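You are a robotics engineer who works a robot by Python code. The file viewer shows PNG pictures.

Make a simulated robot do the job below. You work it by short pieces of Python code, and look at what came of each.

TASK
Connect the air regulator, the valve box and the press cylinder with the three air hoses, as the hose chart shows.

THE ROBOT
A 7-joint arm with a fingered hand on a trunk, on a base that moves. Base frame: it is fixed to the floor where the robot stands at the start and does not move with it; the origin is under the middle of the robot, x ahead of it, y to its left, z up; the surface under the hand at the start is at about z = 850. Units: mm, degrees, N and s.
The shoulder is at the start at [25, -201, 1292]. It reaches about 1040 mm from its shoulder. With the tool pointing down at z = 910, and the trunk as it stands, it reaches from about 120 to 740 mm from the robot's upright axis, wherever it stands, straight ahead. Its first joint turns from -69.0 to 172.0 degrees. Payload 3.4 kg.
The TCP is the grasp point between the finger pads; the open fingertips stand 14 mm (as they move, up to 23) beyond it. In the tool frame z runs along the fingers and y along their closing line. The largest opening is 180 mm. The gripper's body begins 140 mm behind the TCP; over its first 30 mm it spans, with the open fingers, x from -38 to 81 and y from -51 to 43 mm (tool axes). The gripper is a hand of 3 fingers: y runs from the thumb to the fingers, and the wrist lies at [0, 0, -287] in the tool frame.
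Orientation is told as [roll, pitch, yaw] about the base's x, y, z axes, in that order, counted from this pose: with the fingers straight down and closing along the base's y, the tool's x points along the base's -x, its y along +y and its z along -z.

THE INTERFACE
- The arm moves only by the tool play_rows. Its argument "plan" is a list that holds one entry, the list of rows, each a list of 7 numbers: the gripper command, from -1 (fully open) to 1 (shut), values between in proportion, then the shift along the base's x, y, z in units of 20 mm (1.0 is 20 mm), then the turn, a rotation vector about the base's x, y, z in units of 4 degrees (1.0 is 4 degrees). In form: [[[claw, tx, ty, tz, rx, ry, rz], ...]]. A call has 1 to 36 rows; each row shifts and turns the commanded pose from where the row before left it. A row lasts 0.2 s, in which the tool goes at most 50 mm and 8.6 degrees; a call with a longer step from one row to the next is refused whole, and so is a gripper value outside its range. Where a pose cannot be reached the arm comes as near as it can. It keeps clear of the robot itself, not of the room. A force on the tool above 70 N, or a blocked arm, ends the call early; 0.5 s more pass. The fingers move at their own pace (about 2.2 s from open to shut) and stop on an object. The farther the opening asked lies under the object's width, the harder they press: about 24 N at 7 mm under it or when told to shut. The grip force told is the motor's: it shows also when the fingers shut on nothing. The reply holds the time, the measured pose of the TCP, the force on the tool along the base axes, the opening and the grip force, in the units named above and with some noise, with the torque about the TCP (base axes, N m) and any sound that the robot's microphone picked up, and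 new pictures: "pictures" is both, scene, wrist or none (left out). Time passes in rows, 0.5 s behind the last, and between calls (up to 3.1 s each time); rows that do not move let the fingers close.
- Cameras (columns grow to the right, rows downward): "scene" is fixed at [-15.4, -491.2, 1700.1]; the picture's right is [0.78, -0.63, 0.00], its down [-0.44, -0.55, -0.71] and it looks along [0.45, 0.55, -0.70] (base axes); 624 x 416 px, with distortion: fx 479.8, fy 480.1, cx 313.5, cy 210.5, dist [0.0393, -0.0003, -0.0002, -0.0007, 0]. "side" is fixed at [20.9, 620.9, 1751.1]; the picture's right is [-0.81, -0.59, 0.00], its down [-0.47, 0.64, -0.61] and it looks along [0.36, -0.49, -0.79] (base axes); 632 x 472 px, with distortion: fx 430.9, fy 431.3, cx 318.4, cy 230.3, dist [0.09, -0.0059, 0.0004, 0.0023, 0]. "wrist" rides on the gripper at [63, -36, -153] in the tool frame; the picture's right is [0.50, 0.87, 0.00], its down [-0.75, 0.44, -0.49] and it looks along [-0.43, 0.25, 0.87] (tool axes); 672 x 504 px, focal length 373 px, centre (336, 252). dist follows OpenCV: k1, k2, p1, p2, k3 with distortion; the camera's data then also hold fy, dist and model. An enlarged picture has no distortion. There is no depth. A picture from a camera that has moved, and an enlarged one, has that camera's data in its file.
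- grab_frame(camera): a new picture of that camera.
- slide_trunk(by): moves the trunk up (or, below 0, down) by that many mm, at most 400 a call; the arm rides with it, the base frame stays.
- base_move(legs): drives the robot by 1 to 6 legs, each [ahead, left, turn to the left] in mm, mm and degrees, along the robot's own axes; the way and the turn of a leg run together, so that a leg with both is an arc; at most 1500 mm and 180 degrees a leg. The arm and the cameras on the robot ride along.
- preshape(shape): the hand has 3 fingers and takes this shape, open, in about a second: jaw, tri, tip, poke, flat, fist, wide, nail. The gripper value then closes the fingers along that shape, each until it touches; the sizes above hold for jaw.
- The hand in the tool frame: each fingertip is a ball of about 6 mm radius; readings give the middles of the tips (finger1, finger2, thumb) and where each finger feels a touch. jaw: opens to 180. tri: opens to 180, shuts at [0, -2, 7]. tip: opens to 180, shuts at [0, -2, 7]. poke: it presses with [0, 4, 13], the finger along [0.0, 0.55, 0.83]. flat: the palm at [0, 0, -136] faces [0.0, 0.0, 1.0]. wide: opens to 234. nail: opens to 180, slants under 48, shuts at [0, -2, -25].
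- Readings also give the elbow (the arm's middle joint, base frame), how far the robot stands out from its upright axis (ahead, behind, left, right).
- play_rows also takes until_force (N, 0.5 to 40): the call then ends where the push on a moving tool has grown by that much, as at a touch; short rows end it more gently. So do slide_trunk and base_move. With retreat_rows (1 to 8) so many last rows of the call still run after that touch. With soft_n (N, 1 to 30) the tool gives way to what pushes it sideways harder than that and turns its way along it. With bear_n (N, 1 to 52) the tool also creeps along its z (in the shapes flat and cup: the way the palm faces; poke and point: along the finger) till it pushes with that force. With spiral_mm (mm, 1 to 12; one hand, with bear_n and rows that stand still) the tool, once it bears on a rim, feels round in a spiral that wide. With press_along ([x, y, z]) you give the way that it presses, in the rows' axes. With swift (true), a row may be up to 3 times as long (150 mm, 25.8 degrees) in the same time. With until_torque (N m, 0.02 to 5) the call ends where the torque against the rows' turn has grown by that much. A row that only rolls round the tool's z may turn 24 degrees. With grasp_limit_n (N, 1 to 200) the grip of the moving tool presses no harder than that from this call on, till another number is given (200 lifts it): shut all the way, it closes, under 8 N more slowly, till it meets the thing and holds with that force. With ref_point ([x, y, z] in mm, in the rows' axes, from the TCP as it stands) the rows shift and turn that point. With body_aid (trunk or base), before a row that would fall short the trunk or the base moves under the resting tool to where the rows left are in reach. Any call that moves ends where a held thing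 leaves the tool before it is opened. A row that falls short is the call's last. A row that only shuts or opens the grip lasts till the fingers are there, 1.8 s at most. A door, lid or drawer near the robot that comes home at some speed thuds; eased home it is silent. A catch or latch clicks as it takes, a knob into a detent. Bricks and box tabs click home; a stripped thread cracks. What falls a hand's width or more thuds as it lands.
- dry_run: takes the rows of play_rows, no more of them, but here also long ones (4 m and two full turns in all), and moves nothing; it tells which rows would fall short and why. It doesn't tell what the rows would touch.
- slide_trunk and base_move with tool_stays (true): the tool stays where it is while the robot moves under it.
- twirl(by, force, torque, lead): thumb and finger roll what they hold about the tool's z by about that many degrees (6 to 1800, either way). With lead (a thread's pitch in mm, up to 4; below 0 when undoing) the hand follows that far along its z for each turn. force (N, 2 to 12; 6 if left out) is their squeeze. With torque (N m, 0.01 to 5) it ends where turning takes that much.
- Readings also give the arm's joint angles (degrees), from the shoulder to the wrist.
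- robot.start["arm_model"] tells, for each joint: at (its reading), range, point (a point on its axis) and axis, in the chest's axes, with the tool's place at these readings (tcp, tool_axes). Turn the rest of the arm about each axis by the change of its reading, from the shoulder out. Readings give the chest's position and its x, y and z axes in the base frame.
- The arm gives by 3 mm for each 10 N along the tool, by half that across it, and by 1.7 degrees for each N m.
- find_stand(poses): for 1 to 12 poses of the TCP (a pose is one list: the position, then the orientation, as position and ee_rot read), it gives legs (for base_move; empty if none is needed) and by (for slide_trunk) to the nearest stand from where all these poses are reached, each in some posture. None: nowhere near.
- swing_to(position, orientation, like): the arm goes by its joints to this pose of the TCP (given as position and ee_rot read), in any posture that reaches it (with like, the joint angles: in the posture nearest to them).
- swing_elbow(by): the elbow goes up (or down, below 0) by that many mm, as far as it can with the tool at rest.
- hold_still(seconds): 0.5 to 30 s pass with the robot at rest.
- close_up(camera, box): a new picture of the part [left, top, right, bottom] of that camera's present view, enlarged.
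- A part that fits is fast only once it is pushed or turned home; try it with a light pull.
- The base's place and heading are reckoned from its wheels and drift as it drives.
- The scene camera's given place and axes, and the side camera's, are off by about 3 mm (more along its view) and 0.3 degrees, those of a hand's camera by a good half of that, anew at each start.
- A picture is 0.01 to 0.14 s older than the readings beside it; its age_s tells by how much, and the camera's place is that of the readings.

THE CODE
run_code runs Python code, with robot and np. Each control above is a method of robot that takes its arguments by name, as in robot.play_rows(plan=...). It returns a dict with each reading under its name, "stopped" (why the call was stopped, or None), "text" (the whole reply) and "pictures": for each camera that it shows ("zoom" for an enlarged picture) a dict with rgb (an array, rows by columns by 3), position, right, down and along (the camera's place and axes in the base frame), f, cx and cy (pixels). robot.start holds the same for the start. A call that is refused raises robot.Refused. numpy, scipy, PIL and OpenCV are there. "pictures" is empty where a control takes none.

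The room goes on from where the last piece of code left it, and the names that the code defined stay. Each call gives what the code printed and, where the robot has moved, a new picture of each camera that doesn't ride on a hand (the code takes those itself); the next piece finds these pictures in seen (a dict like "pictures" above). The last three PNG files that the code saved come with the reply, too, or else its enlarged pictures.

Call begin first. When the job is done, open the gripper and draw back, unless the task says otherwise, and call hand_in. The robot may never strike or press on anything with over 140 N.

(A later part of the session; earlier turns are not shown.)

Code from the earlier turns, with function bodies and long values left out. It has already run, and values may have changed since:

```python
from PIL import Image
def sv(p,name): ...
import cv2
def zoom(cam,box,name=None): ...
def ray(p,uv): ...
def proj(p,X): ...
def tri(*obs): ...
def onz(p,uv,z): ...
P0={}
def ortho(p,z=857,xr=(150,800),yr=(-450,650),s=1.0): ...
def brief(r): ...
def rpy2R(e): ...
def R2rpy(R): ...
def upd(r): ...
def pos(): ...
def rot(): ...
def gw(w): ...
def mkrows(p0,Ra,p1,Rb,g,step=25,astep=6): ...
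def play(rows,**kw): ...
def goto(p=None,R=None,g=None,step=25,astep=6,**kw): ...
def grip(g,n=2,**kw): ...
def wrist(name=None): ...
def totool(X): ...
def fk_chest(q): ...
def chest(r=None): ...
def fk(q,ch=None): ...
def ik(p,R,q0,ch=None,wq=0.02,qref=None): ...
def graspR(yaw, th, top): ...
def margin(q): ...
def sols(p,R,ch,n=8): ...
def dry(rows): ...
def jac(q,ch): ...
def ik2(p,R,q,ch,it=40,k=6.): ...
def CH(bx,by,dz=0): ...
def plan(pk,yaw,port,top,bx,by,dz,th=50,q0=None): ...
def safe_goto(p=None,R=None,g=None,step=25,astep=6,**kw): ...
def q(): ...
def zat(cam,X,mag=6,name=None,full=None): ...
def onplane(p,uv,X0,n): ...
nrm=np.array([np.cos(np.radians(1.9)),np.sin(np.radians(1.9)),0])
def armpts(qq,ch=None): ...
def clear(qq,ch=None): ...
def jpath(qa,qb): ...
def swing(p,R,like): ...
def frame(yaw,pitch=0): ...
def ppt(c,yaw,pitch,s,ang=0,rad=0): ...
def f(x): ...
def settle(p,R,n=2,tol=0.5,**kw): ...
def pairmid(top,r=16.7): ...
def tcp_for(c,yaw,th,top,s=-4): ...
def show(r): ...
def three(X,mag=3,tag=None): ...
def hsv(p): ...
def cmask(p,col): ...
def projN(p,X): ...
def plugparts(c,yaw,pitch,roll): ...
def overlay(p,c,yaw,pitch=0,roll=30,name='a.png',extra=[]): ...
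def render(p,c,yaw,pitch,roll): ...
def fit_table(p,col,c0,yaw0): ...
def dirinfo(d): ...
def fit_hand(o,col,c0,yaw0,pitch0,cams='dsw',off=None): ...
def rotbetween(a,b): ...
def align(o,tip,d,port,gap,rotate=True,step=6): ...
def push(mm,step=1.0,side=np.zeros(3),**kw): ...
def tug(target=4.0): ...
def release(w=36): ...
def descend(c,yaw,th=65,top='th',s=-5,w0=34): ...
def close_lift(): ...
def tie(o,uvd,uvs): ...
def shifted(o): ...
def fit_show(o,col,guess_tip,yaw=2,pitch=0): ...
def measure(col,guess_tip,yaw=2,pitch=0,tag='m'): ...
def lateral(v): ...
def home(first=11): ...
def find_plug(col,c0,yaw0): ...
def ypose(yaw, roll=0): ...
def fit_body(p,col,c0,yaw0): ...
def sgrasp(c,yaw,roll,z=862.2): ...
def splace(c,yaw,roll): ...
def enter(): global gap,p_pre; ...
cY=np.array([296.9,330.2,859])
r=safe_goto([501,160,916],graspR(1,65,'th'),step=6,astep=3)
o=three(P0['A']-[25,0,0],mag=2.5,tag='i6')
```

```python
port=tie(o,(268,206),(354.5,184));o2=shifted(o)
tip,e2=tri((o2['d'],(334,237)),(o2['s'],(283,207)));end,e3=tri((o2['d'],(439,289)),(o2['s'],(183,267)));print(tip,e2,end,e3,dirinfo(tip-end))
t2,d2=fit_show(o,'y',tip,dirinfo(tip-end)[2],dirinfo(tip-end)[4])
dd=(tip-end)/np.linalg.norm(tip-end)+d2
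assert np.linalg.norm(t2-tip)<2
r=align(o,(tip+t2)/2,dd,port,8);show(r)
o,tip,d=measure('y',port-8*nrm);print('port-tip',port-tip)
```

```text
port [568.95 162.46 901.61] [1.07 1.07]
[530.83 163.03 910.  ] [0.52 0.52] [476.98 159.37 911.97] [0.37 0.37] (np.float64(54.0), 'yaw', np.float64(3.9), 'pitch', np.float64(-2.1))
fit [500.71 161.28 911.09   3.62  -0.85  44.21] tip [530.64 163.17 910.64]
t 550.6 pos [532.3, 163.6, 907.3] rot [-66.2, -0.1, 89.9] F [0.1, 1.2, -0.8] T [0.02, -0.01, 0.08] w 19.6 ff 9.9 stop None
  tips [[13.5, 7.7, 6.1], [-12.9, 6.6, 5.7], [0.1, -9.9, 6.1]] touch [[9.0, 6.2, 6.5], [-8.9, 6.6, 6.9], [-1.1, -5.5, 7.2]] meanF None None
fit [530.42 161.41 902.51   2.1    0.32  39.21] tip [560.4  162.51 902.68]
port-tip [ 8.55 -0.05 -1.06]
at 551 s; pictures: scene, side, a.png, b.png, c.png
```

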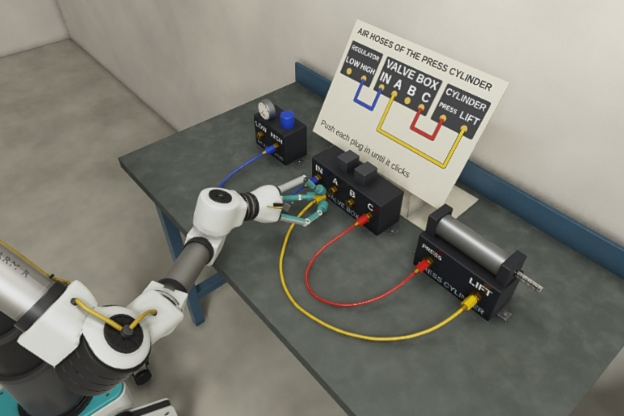

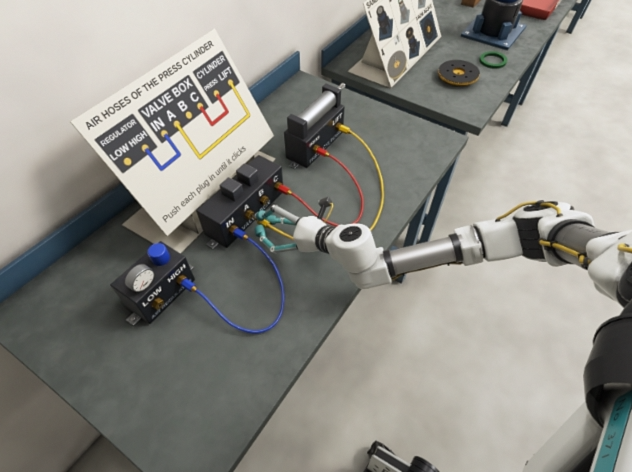

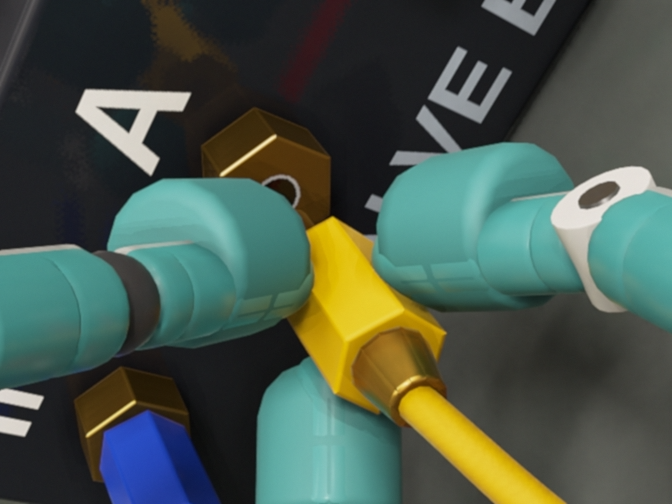

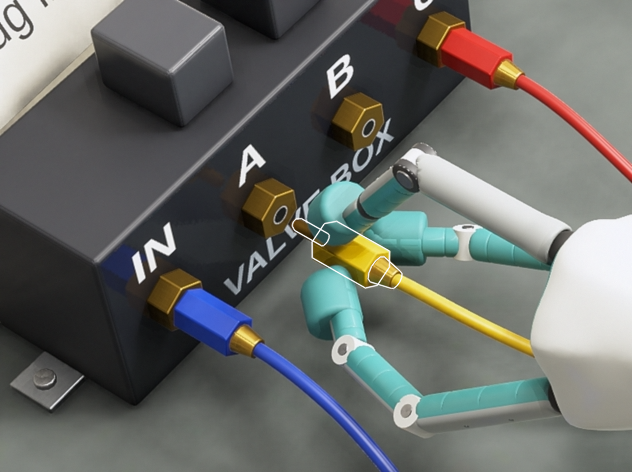

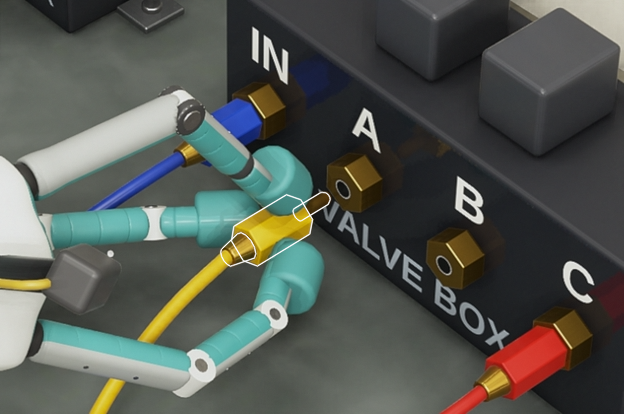

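```python
p_pre=pos();gap=(port-tip)@nrm;want=lateral(port-tip)
r=push(4,side=want*0.7,until_force=4);print('miss',want-lateral(pos()-p_pre))
r=push(gap-(pos()-p_pre)@nrm+5,until_force=4);print('depth',(pos()-p_pre)@nrm-gap,lateral(pos()-p_pre))
three(port-12*nrm);
```

```text
t 551.8 pos [535.0, 161.8, 907.2] rot [-66.2, -0.1, 89.9] F [0.4, 0.2, -0.7] T [0.0, 0.0, 0.01] w 19.8 ff 9.8 stop None
  tips [[13.5, 7.7, 6.1], [-12.9, 6.6, 5.7], [0.1, -9.9, 6.1]] touch [[8.4, 6.3, 5.7], [-8.6, 5.6, 5.7], [-0.9, -6.2, 6.9]] meanF None None
[]
miss [-0.05  1.56 -0.96]
t 554.4 pos [546.3, 163.2, 905.9] rot [-66.1, -0.2, 89.8] F [-2.6, -1.3, 0.5] T [-0.01, -0.04, -0.04] w 19.5 ff 9.6 stop None
  tips [[13.5, 7.7, 6.1], [-12.9, 6.6, 5.7], [0.0, -9.8, 4.7]] touch [[8.8, 7.5, 6.2], [-7.9, 5.8, 5.5], [-0.3, -6.5, 7.1]] meanF None None
[]
depth 5.436856539444758 [ 0.03 -0.86 -1.4 ]
at 555 s; pictures: scene, side, a.png, b.png, c.png
```

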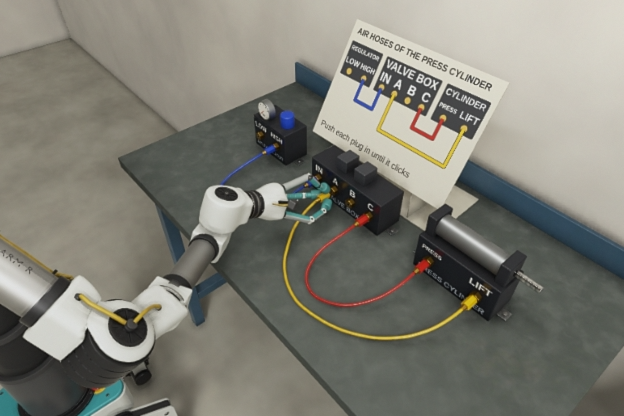

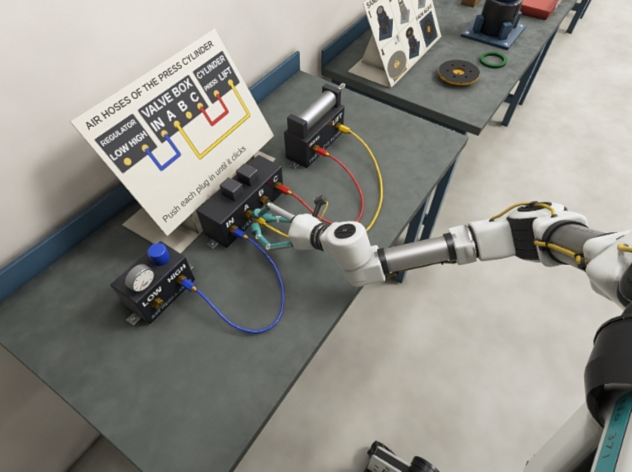

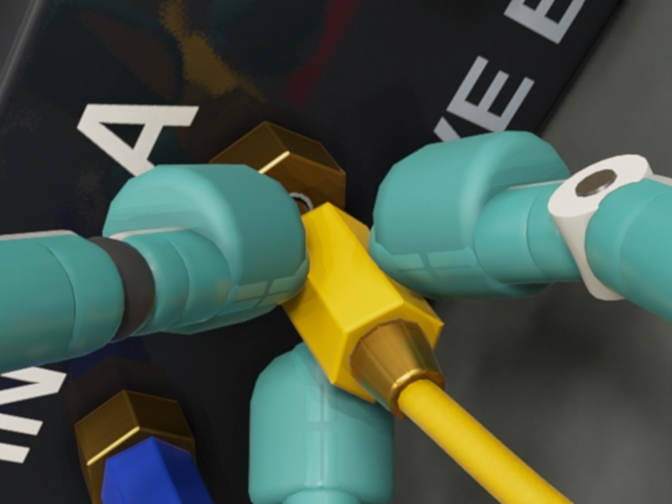

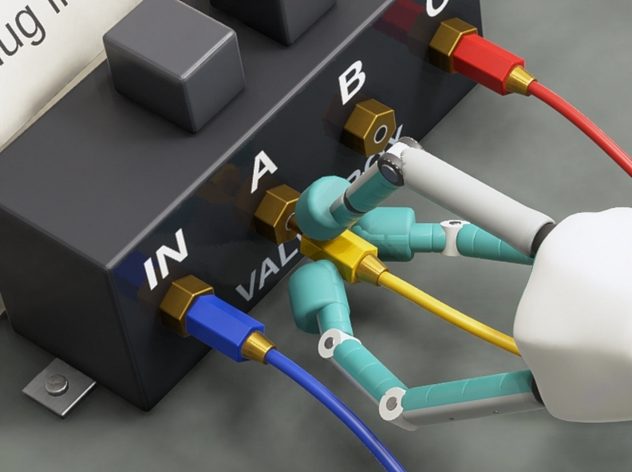

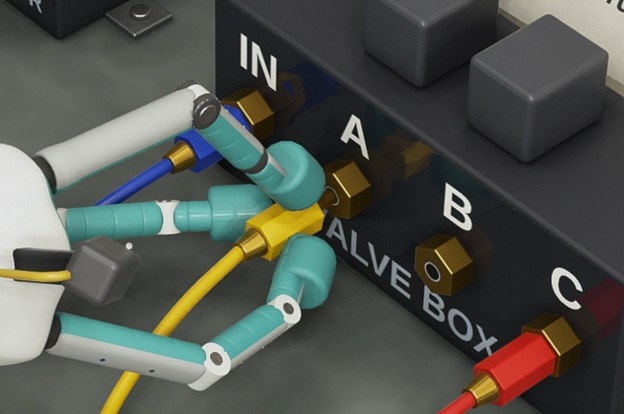

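```python
ok=home()
if ok: r=push(1.5,step=0.7,until_force=6);print('depth',(pos()-p_pre)@nrm-gap)
three(port-12*nrm);
```

```text
t 557.7 pos [552.1, 163.2, 907.5] rot [-66.0, 0.1, 89.9] F [-8.2, -0.9, 1.4] T [0.02, 0.03, 0.01] w 19.1 ff 15.6 stop None
  tips [[12.1, 8.6, 5.8], [-12.9, 7.6, 6.1], [-0.2, -7.9, 4.6]] touch [[9.3, 6.5, 5.6], [-10.2, 7.4, 5.7], [-0.5, -3.8, 6.3]] meanF None None
[]
depth 11.233667791907019
t 558.7 pos [554.5, 163.3, 908.3] rot [-66.0, 0.0, 90.0] F [-12.3, 0.1, 1.3] T [0.06, 0.07, 0.04] w 19.1 ff 16.2 stop None
  tips [[12.1, 8.6, 5.8], [-12.9, 7.6, 6.1], [-0.2, -7.9, 4.6]] touch [[8.4, 7.4, 6.1], [-9.8, 6.3, 5.5], [0.0, -3.8, 4.8]] meanF None None
[]
depth 13.635663828006068
t 559.7 pos [557.9, 164.3, 907.5] rot [-66.0, 0.1, 89.9] F [-10.3, -0.4, 2.8] T [0.0, 0.04, 0.03] w 19.9 ff 16.1 stop None
  tips [[13.2, 7.5, 5.7], [-12.9, 7.6, 6.1], [-0.2, -7.9, 4.6]] touch [[8.2, 6.4, 6.2], [-9.2, 7.4, 5.0], [0.0, -4.1, 6.0]] meanF None None
['heard: snap']
depth 17.06694974059655
t 560.7 pos [559.1, 164.4, 907.3] rot [-66.0, 0.0, 89.9] F [-13.3, 0.2, 2.5] T [0.02, 0.05, 0.02] w 20.3 ff 16.0 stop None
  tips [[13.2, 7.5, 5.7], [-12.7, 8.2, 5.3], [-0.2, -7.9, 4.6]] touch [[8.6, 6.9, 5.0], [-8.6, 6.9, 4.8], [-0.1, -5.0, 5.9]] meanF None None
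[]
depth 18.26960551756555
at 561 s; pictures: scene, side, a.png, b.png, c.png
```

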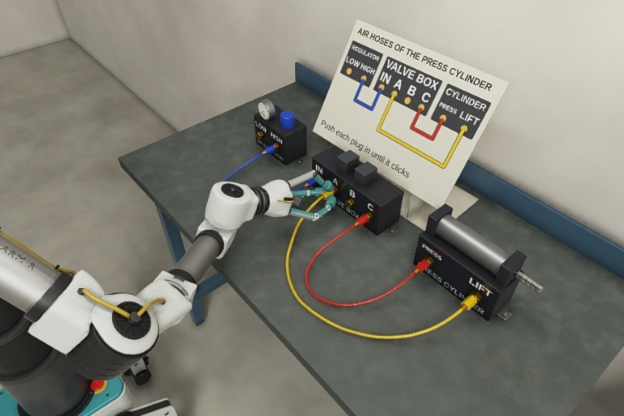

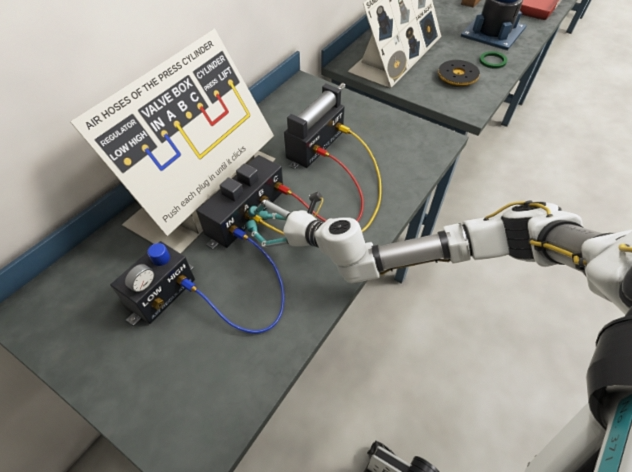

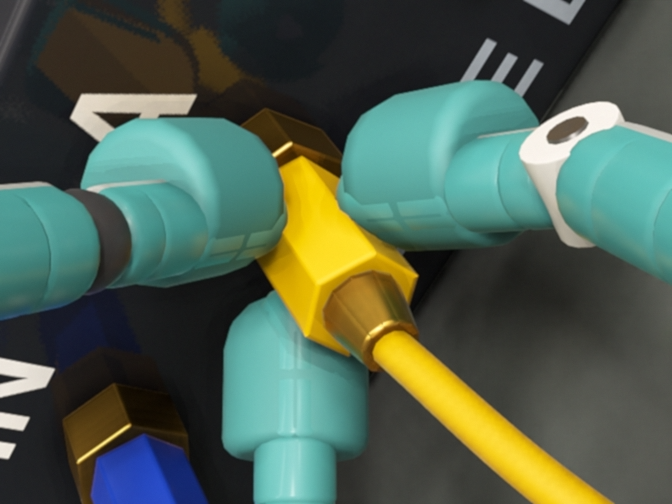

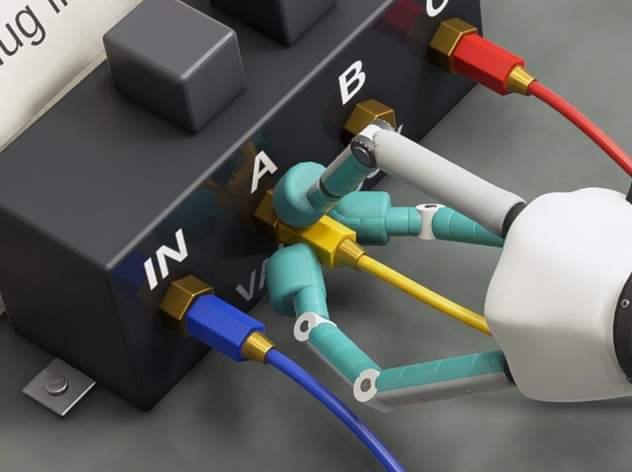

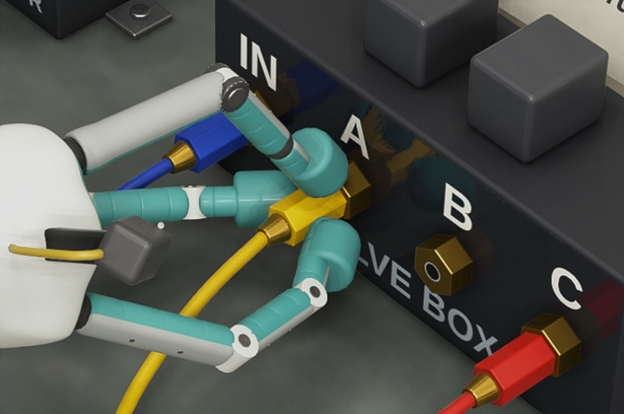

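```python
tug();release(w=30)
r=safe_goto([440,160,1090]);
r=upd(robot.base_move(legs=[[-120,0,0]]));brief(r)
r=grip(-1,n=3);show(r)
r=upd(robot.hold_still(seconds=5))
F={}
F['a']=zoom('scene',[240,95,400,240],'a.png');F['b']=zoom('side',[120,150,310,320],'b.png');F['c']=zoom('side',[270,80,390,200],'c.png')
```

```text
moved -4.0 pos [557.2, 163.6, 908.0] F [-7.03, 0.23, 1.01] None
 moved -3.9 pos [557.1, 162.8, 907.0] F [-0.44, 1.66, 2.0] None
 moved -1.5 pos [556.7, 162.7, 907.0] F [2.61, 2.41, 1.99] None
 moved -0.8 pos [556.6, 162.4, 906.4] F [4.51, 1.73, 1.18] None
t 570.5 pos [557.8, 162.1, 907.1] rot [-66.2, -0.1, 89.8] F [0.6, 1.9, -0.5] T [-0.02, -0.02, -0.01] w 30.5 ff 0.1 stop None
  tips [[19.7, 11.4, 7.0], [-18.2, 9.8, 8.0], [-0.5, -21.0, 6.5]] touch None meanF [0.14, 0.57, 0.15] None
t 572.6 pos [531.8, 162.3, 938.9] rot [-66.2, 0.0, 89.8] F [0.0, 0.1, 0.0] T [0.03, 0.0, -0.03] w 30.5 ff 0.0 stop None
  tips [[19.7, 11.4, 7.0], [-18.2, 9.8, 8.0], [-0.5, -21.0, 6.5]] touch None meanF None None
t 574.3 pos [482.9, 162.2, 1009.9] rot [-66.2, -0.1, 89.8] F [-0.1, 0.1, 0.3] T [-0.03, 0.0, 0.02] w 30.6 ff 0.1 stop None
  tips [[19.7, 11.4, 7.0], [-18.2, 9.8, 8.0], [-0.5, -21.0, 6.5]] touch None meanF None None
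t 577.4 pos [316.6, 155.3, 1088.7] rot [-66.1, 0.0, 89.7] F [-0.4, 0.1, -0.2] T [-0.02, -0.01, 0.03] w 30.6 ff 0.0 stop None
t 579.5 pos [316.5, 155.5, 1088.4] rot [-66.0, -0.2, 89.7] F [0.4, -0.6, 0.8] T [0.0, 0.01, -0.01] w 180.0 ff 0.0 stop None
  tips [[83.8, 47.9, 7.9], [-84.0, 47.3, 8.9], [-0.5, -95.8, 7.2]] touch None meanF [0.04, 0.11, 0.0] None
at 585 s; pictures: scene, side, a.png, b.png, c.png
```

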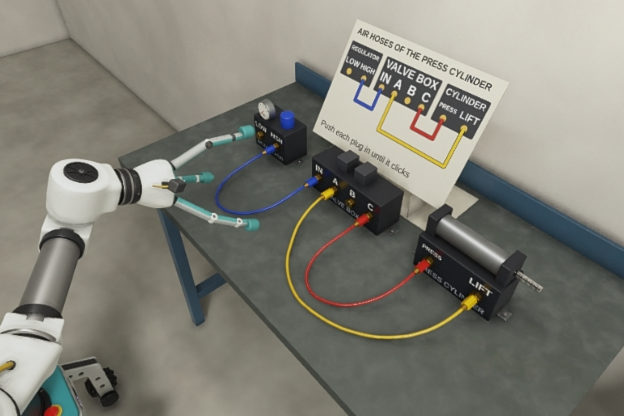

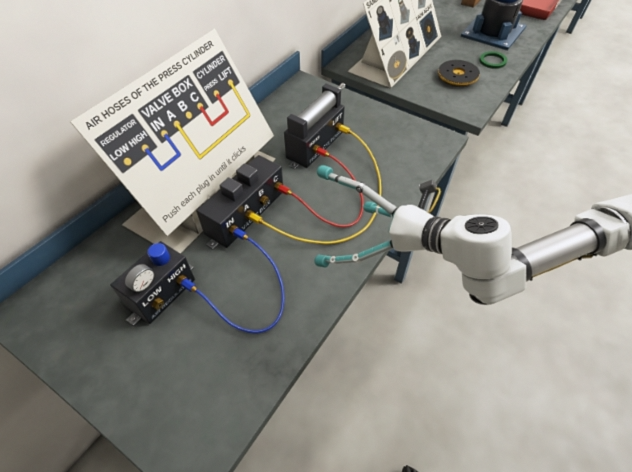

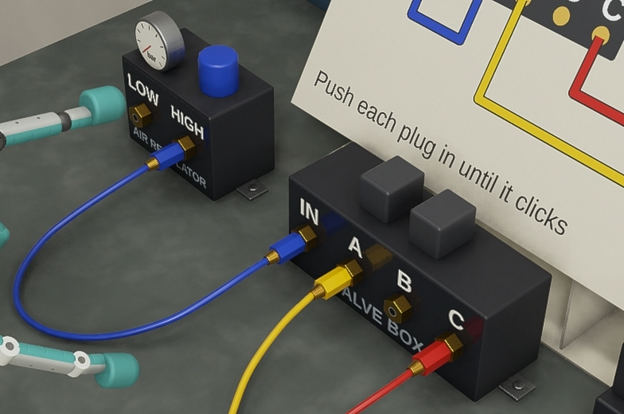

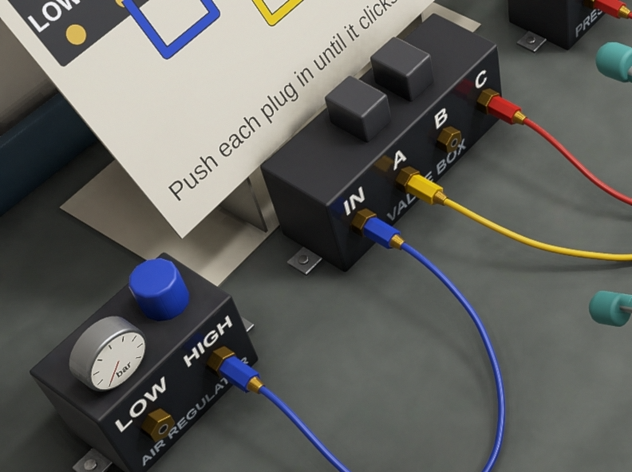

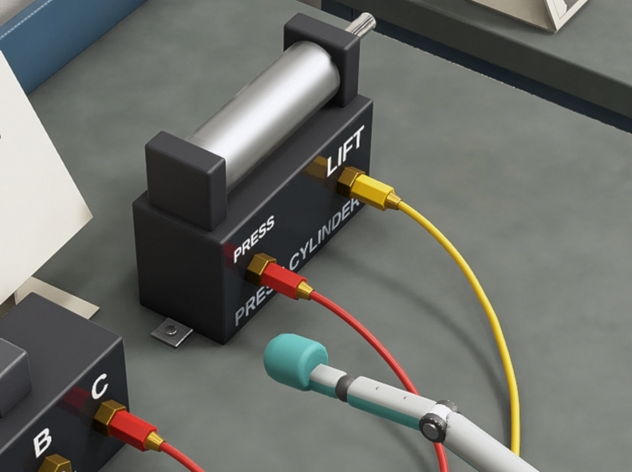

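```python
tiles=[]
for k in ['HIGH','IN','A','C','PRESS','LIFT']:
    X=P0[k]-8*nrm;p=zat('side',X,mag=6);u,v=proj(p,X).astype(int)
    im=np.ascontiguousarray(p['rgb'][v-70:v+70,u-90:u+90]).astype(np.uint8);im=cv2.resize(im,(360,280),interpolation=cv2.INTER_CUBIC)
    cv2.putText(im,k,(6,270),0,0.8,(0,255,255),2);tiles.append(im)
Image.fromarray(np.vstack([np.hstack(tiles[:3]),np.hstack(tiles[3:])])).save('a.png')
```

```text
at 585 s; pictures: a.png
```

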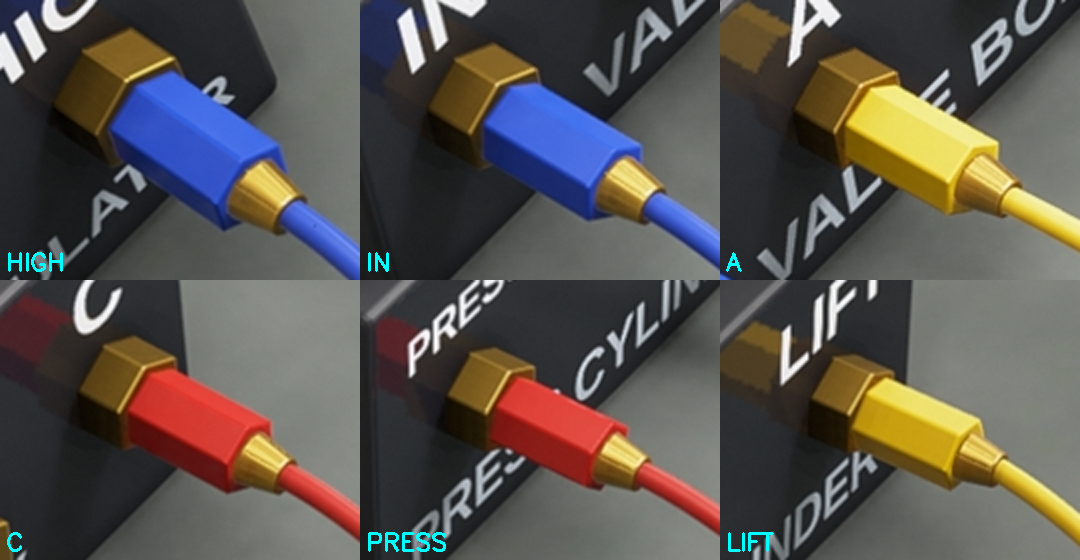

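Request:
hand_in()

```text
Handed in.
```

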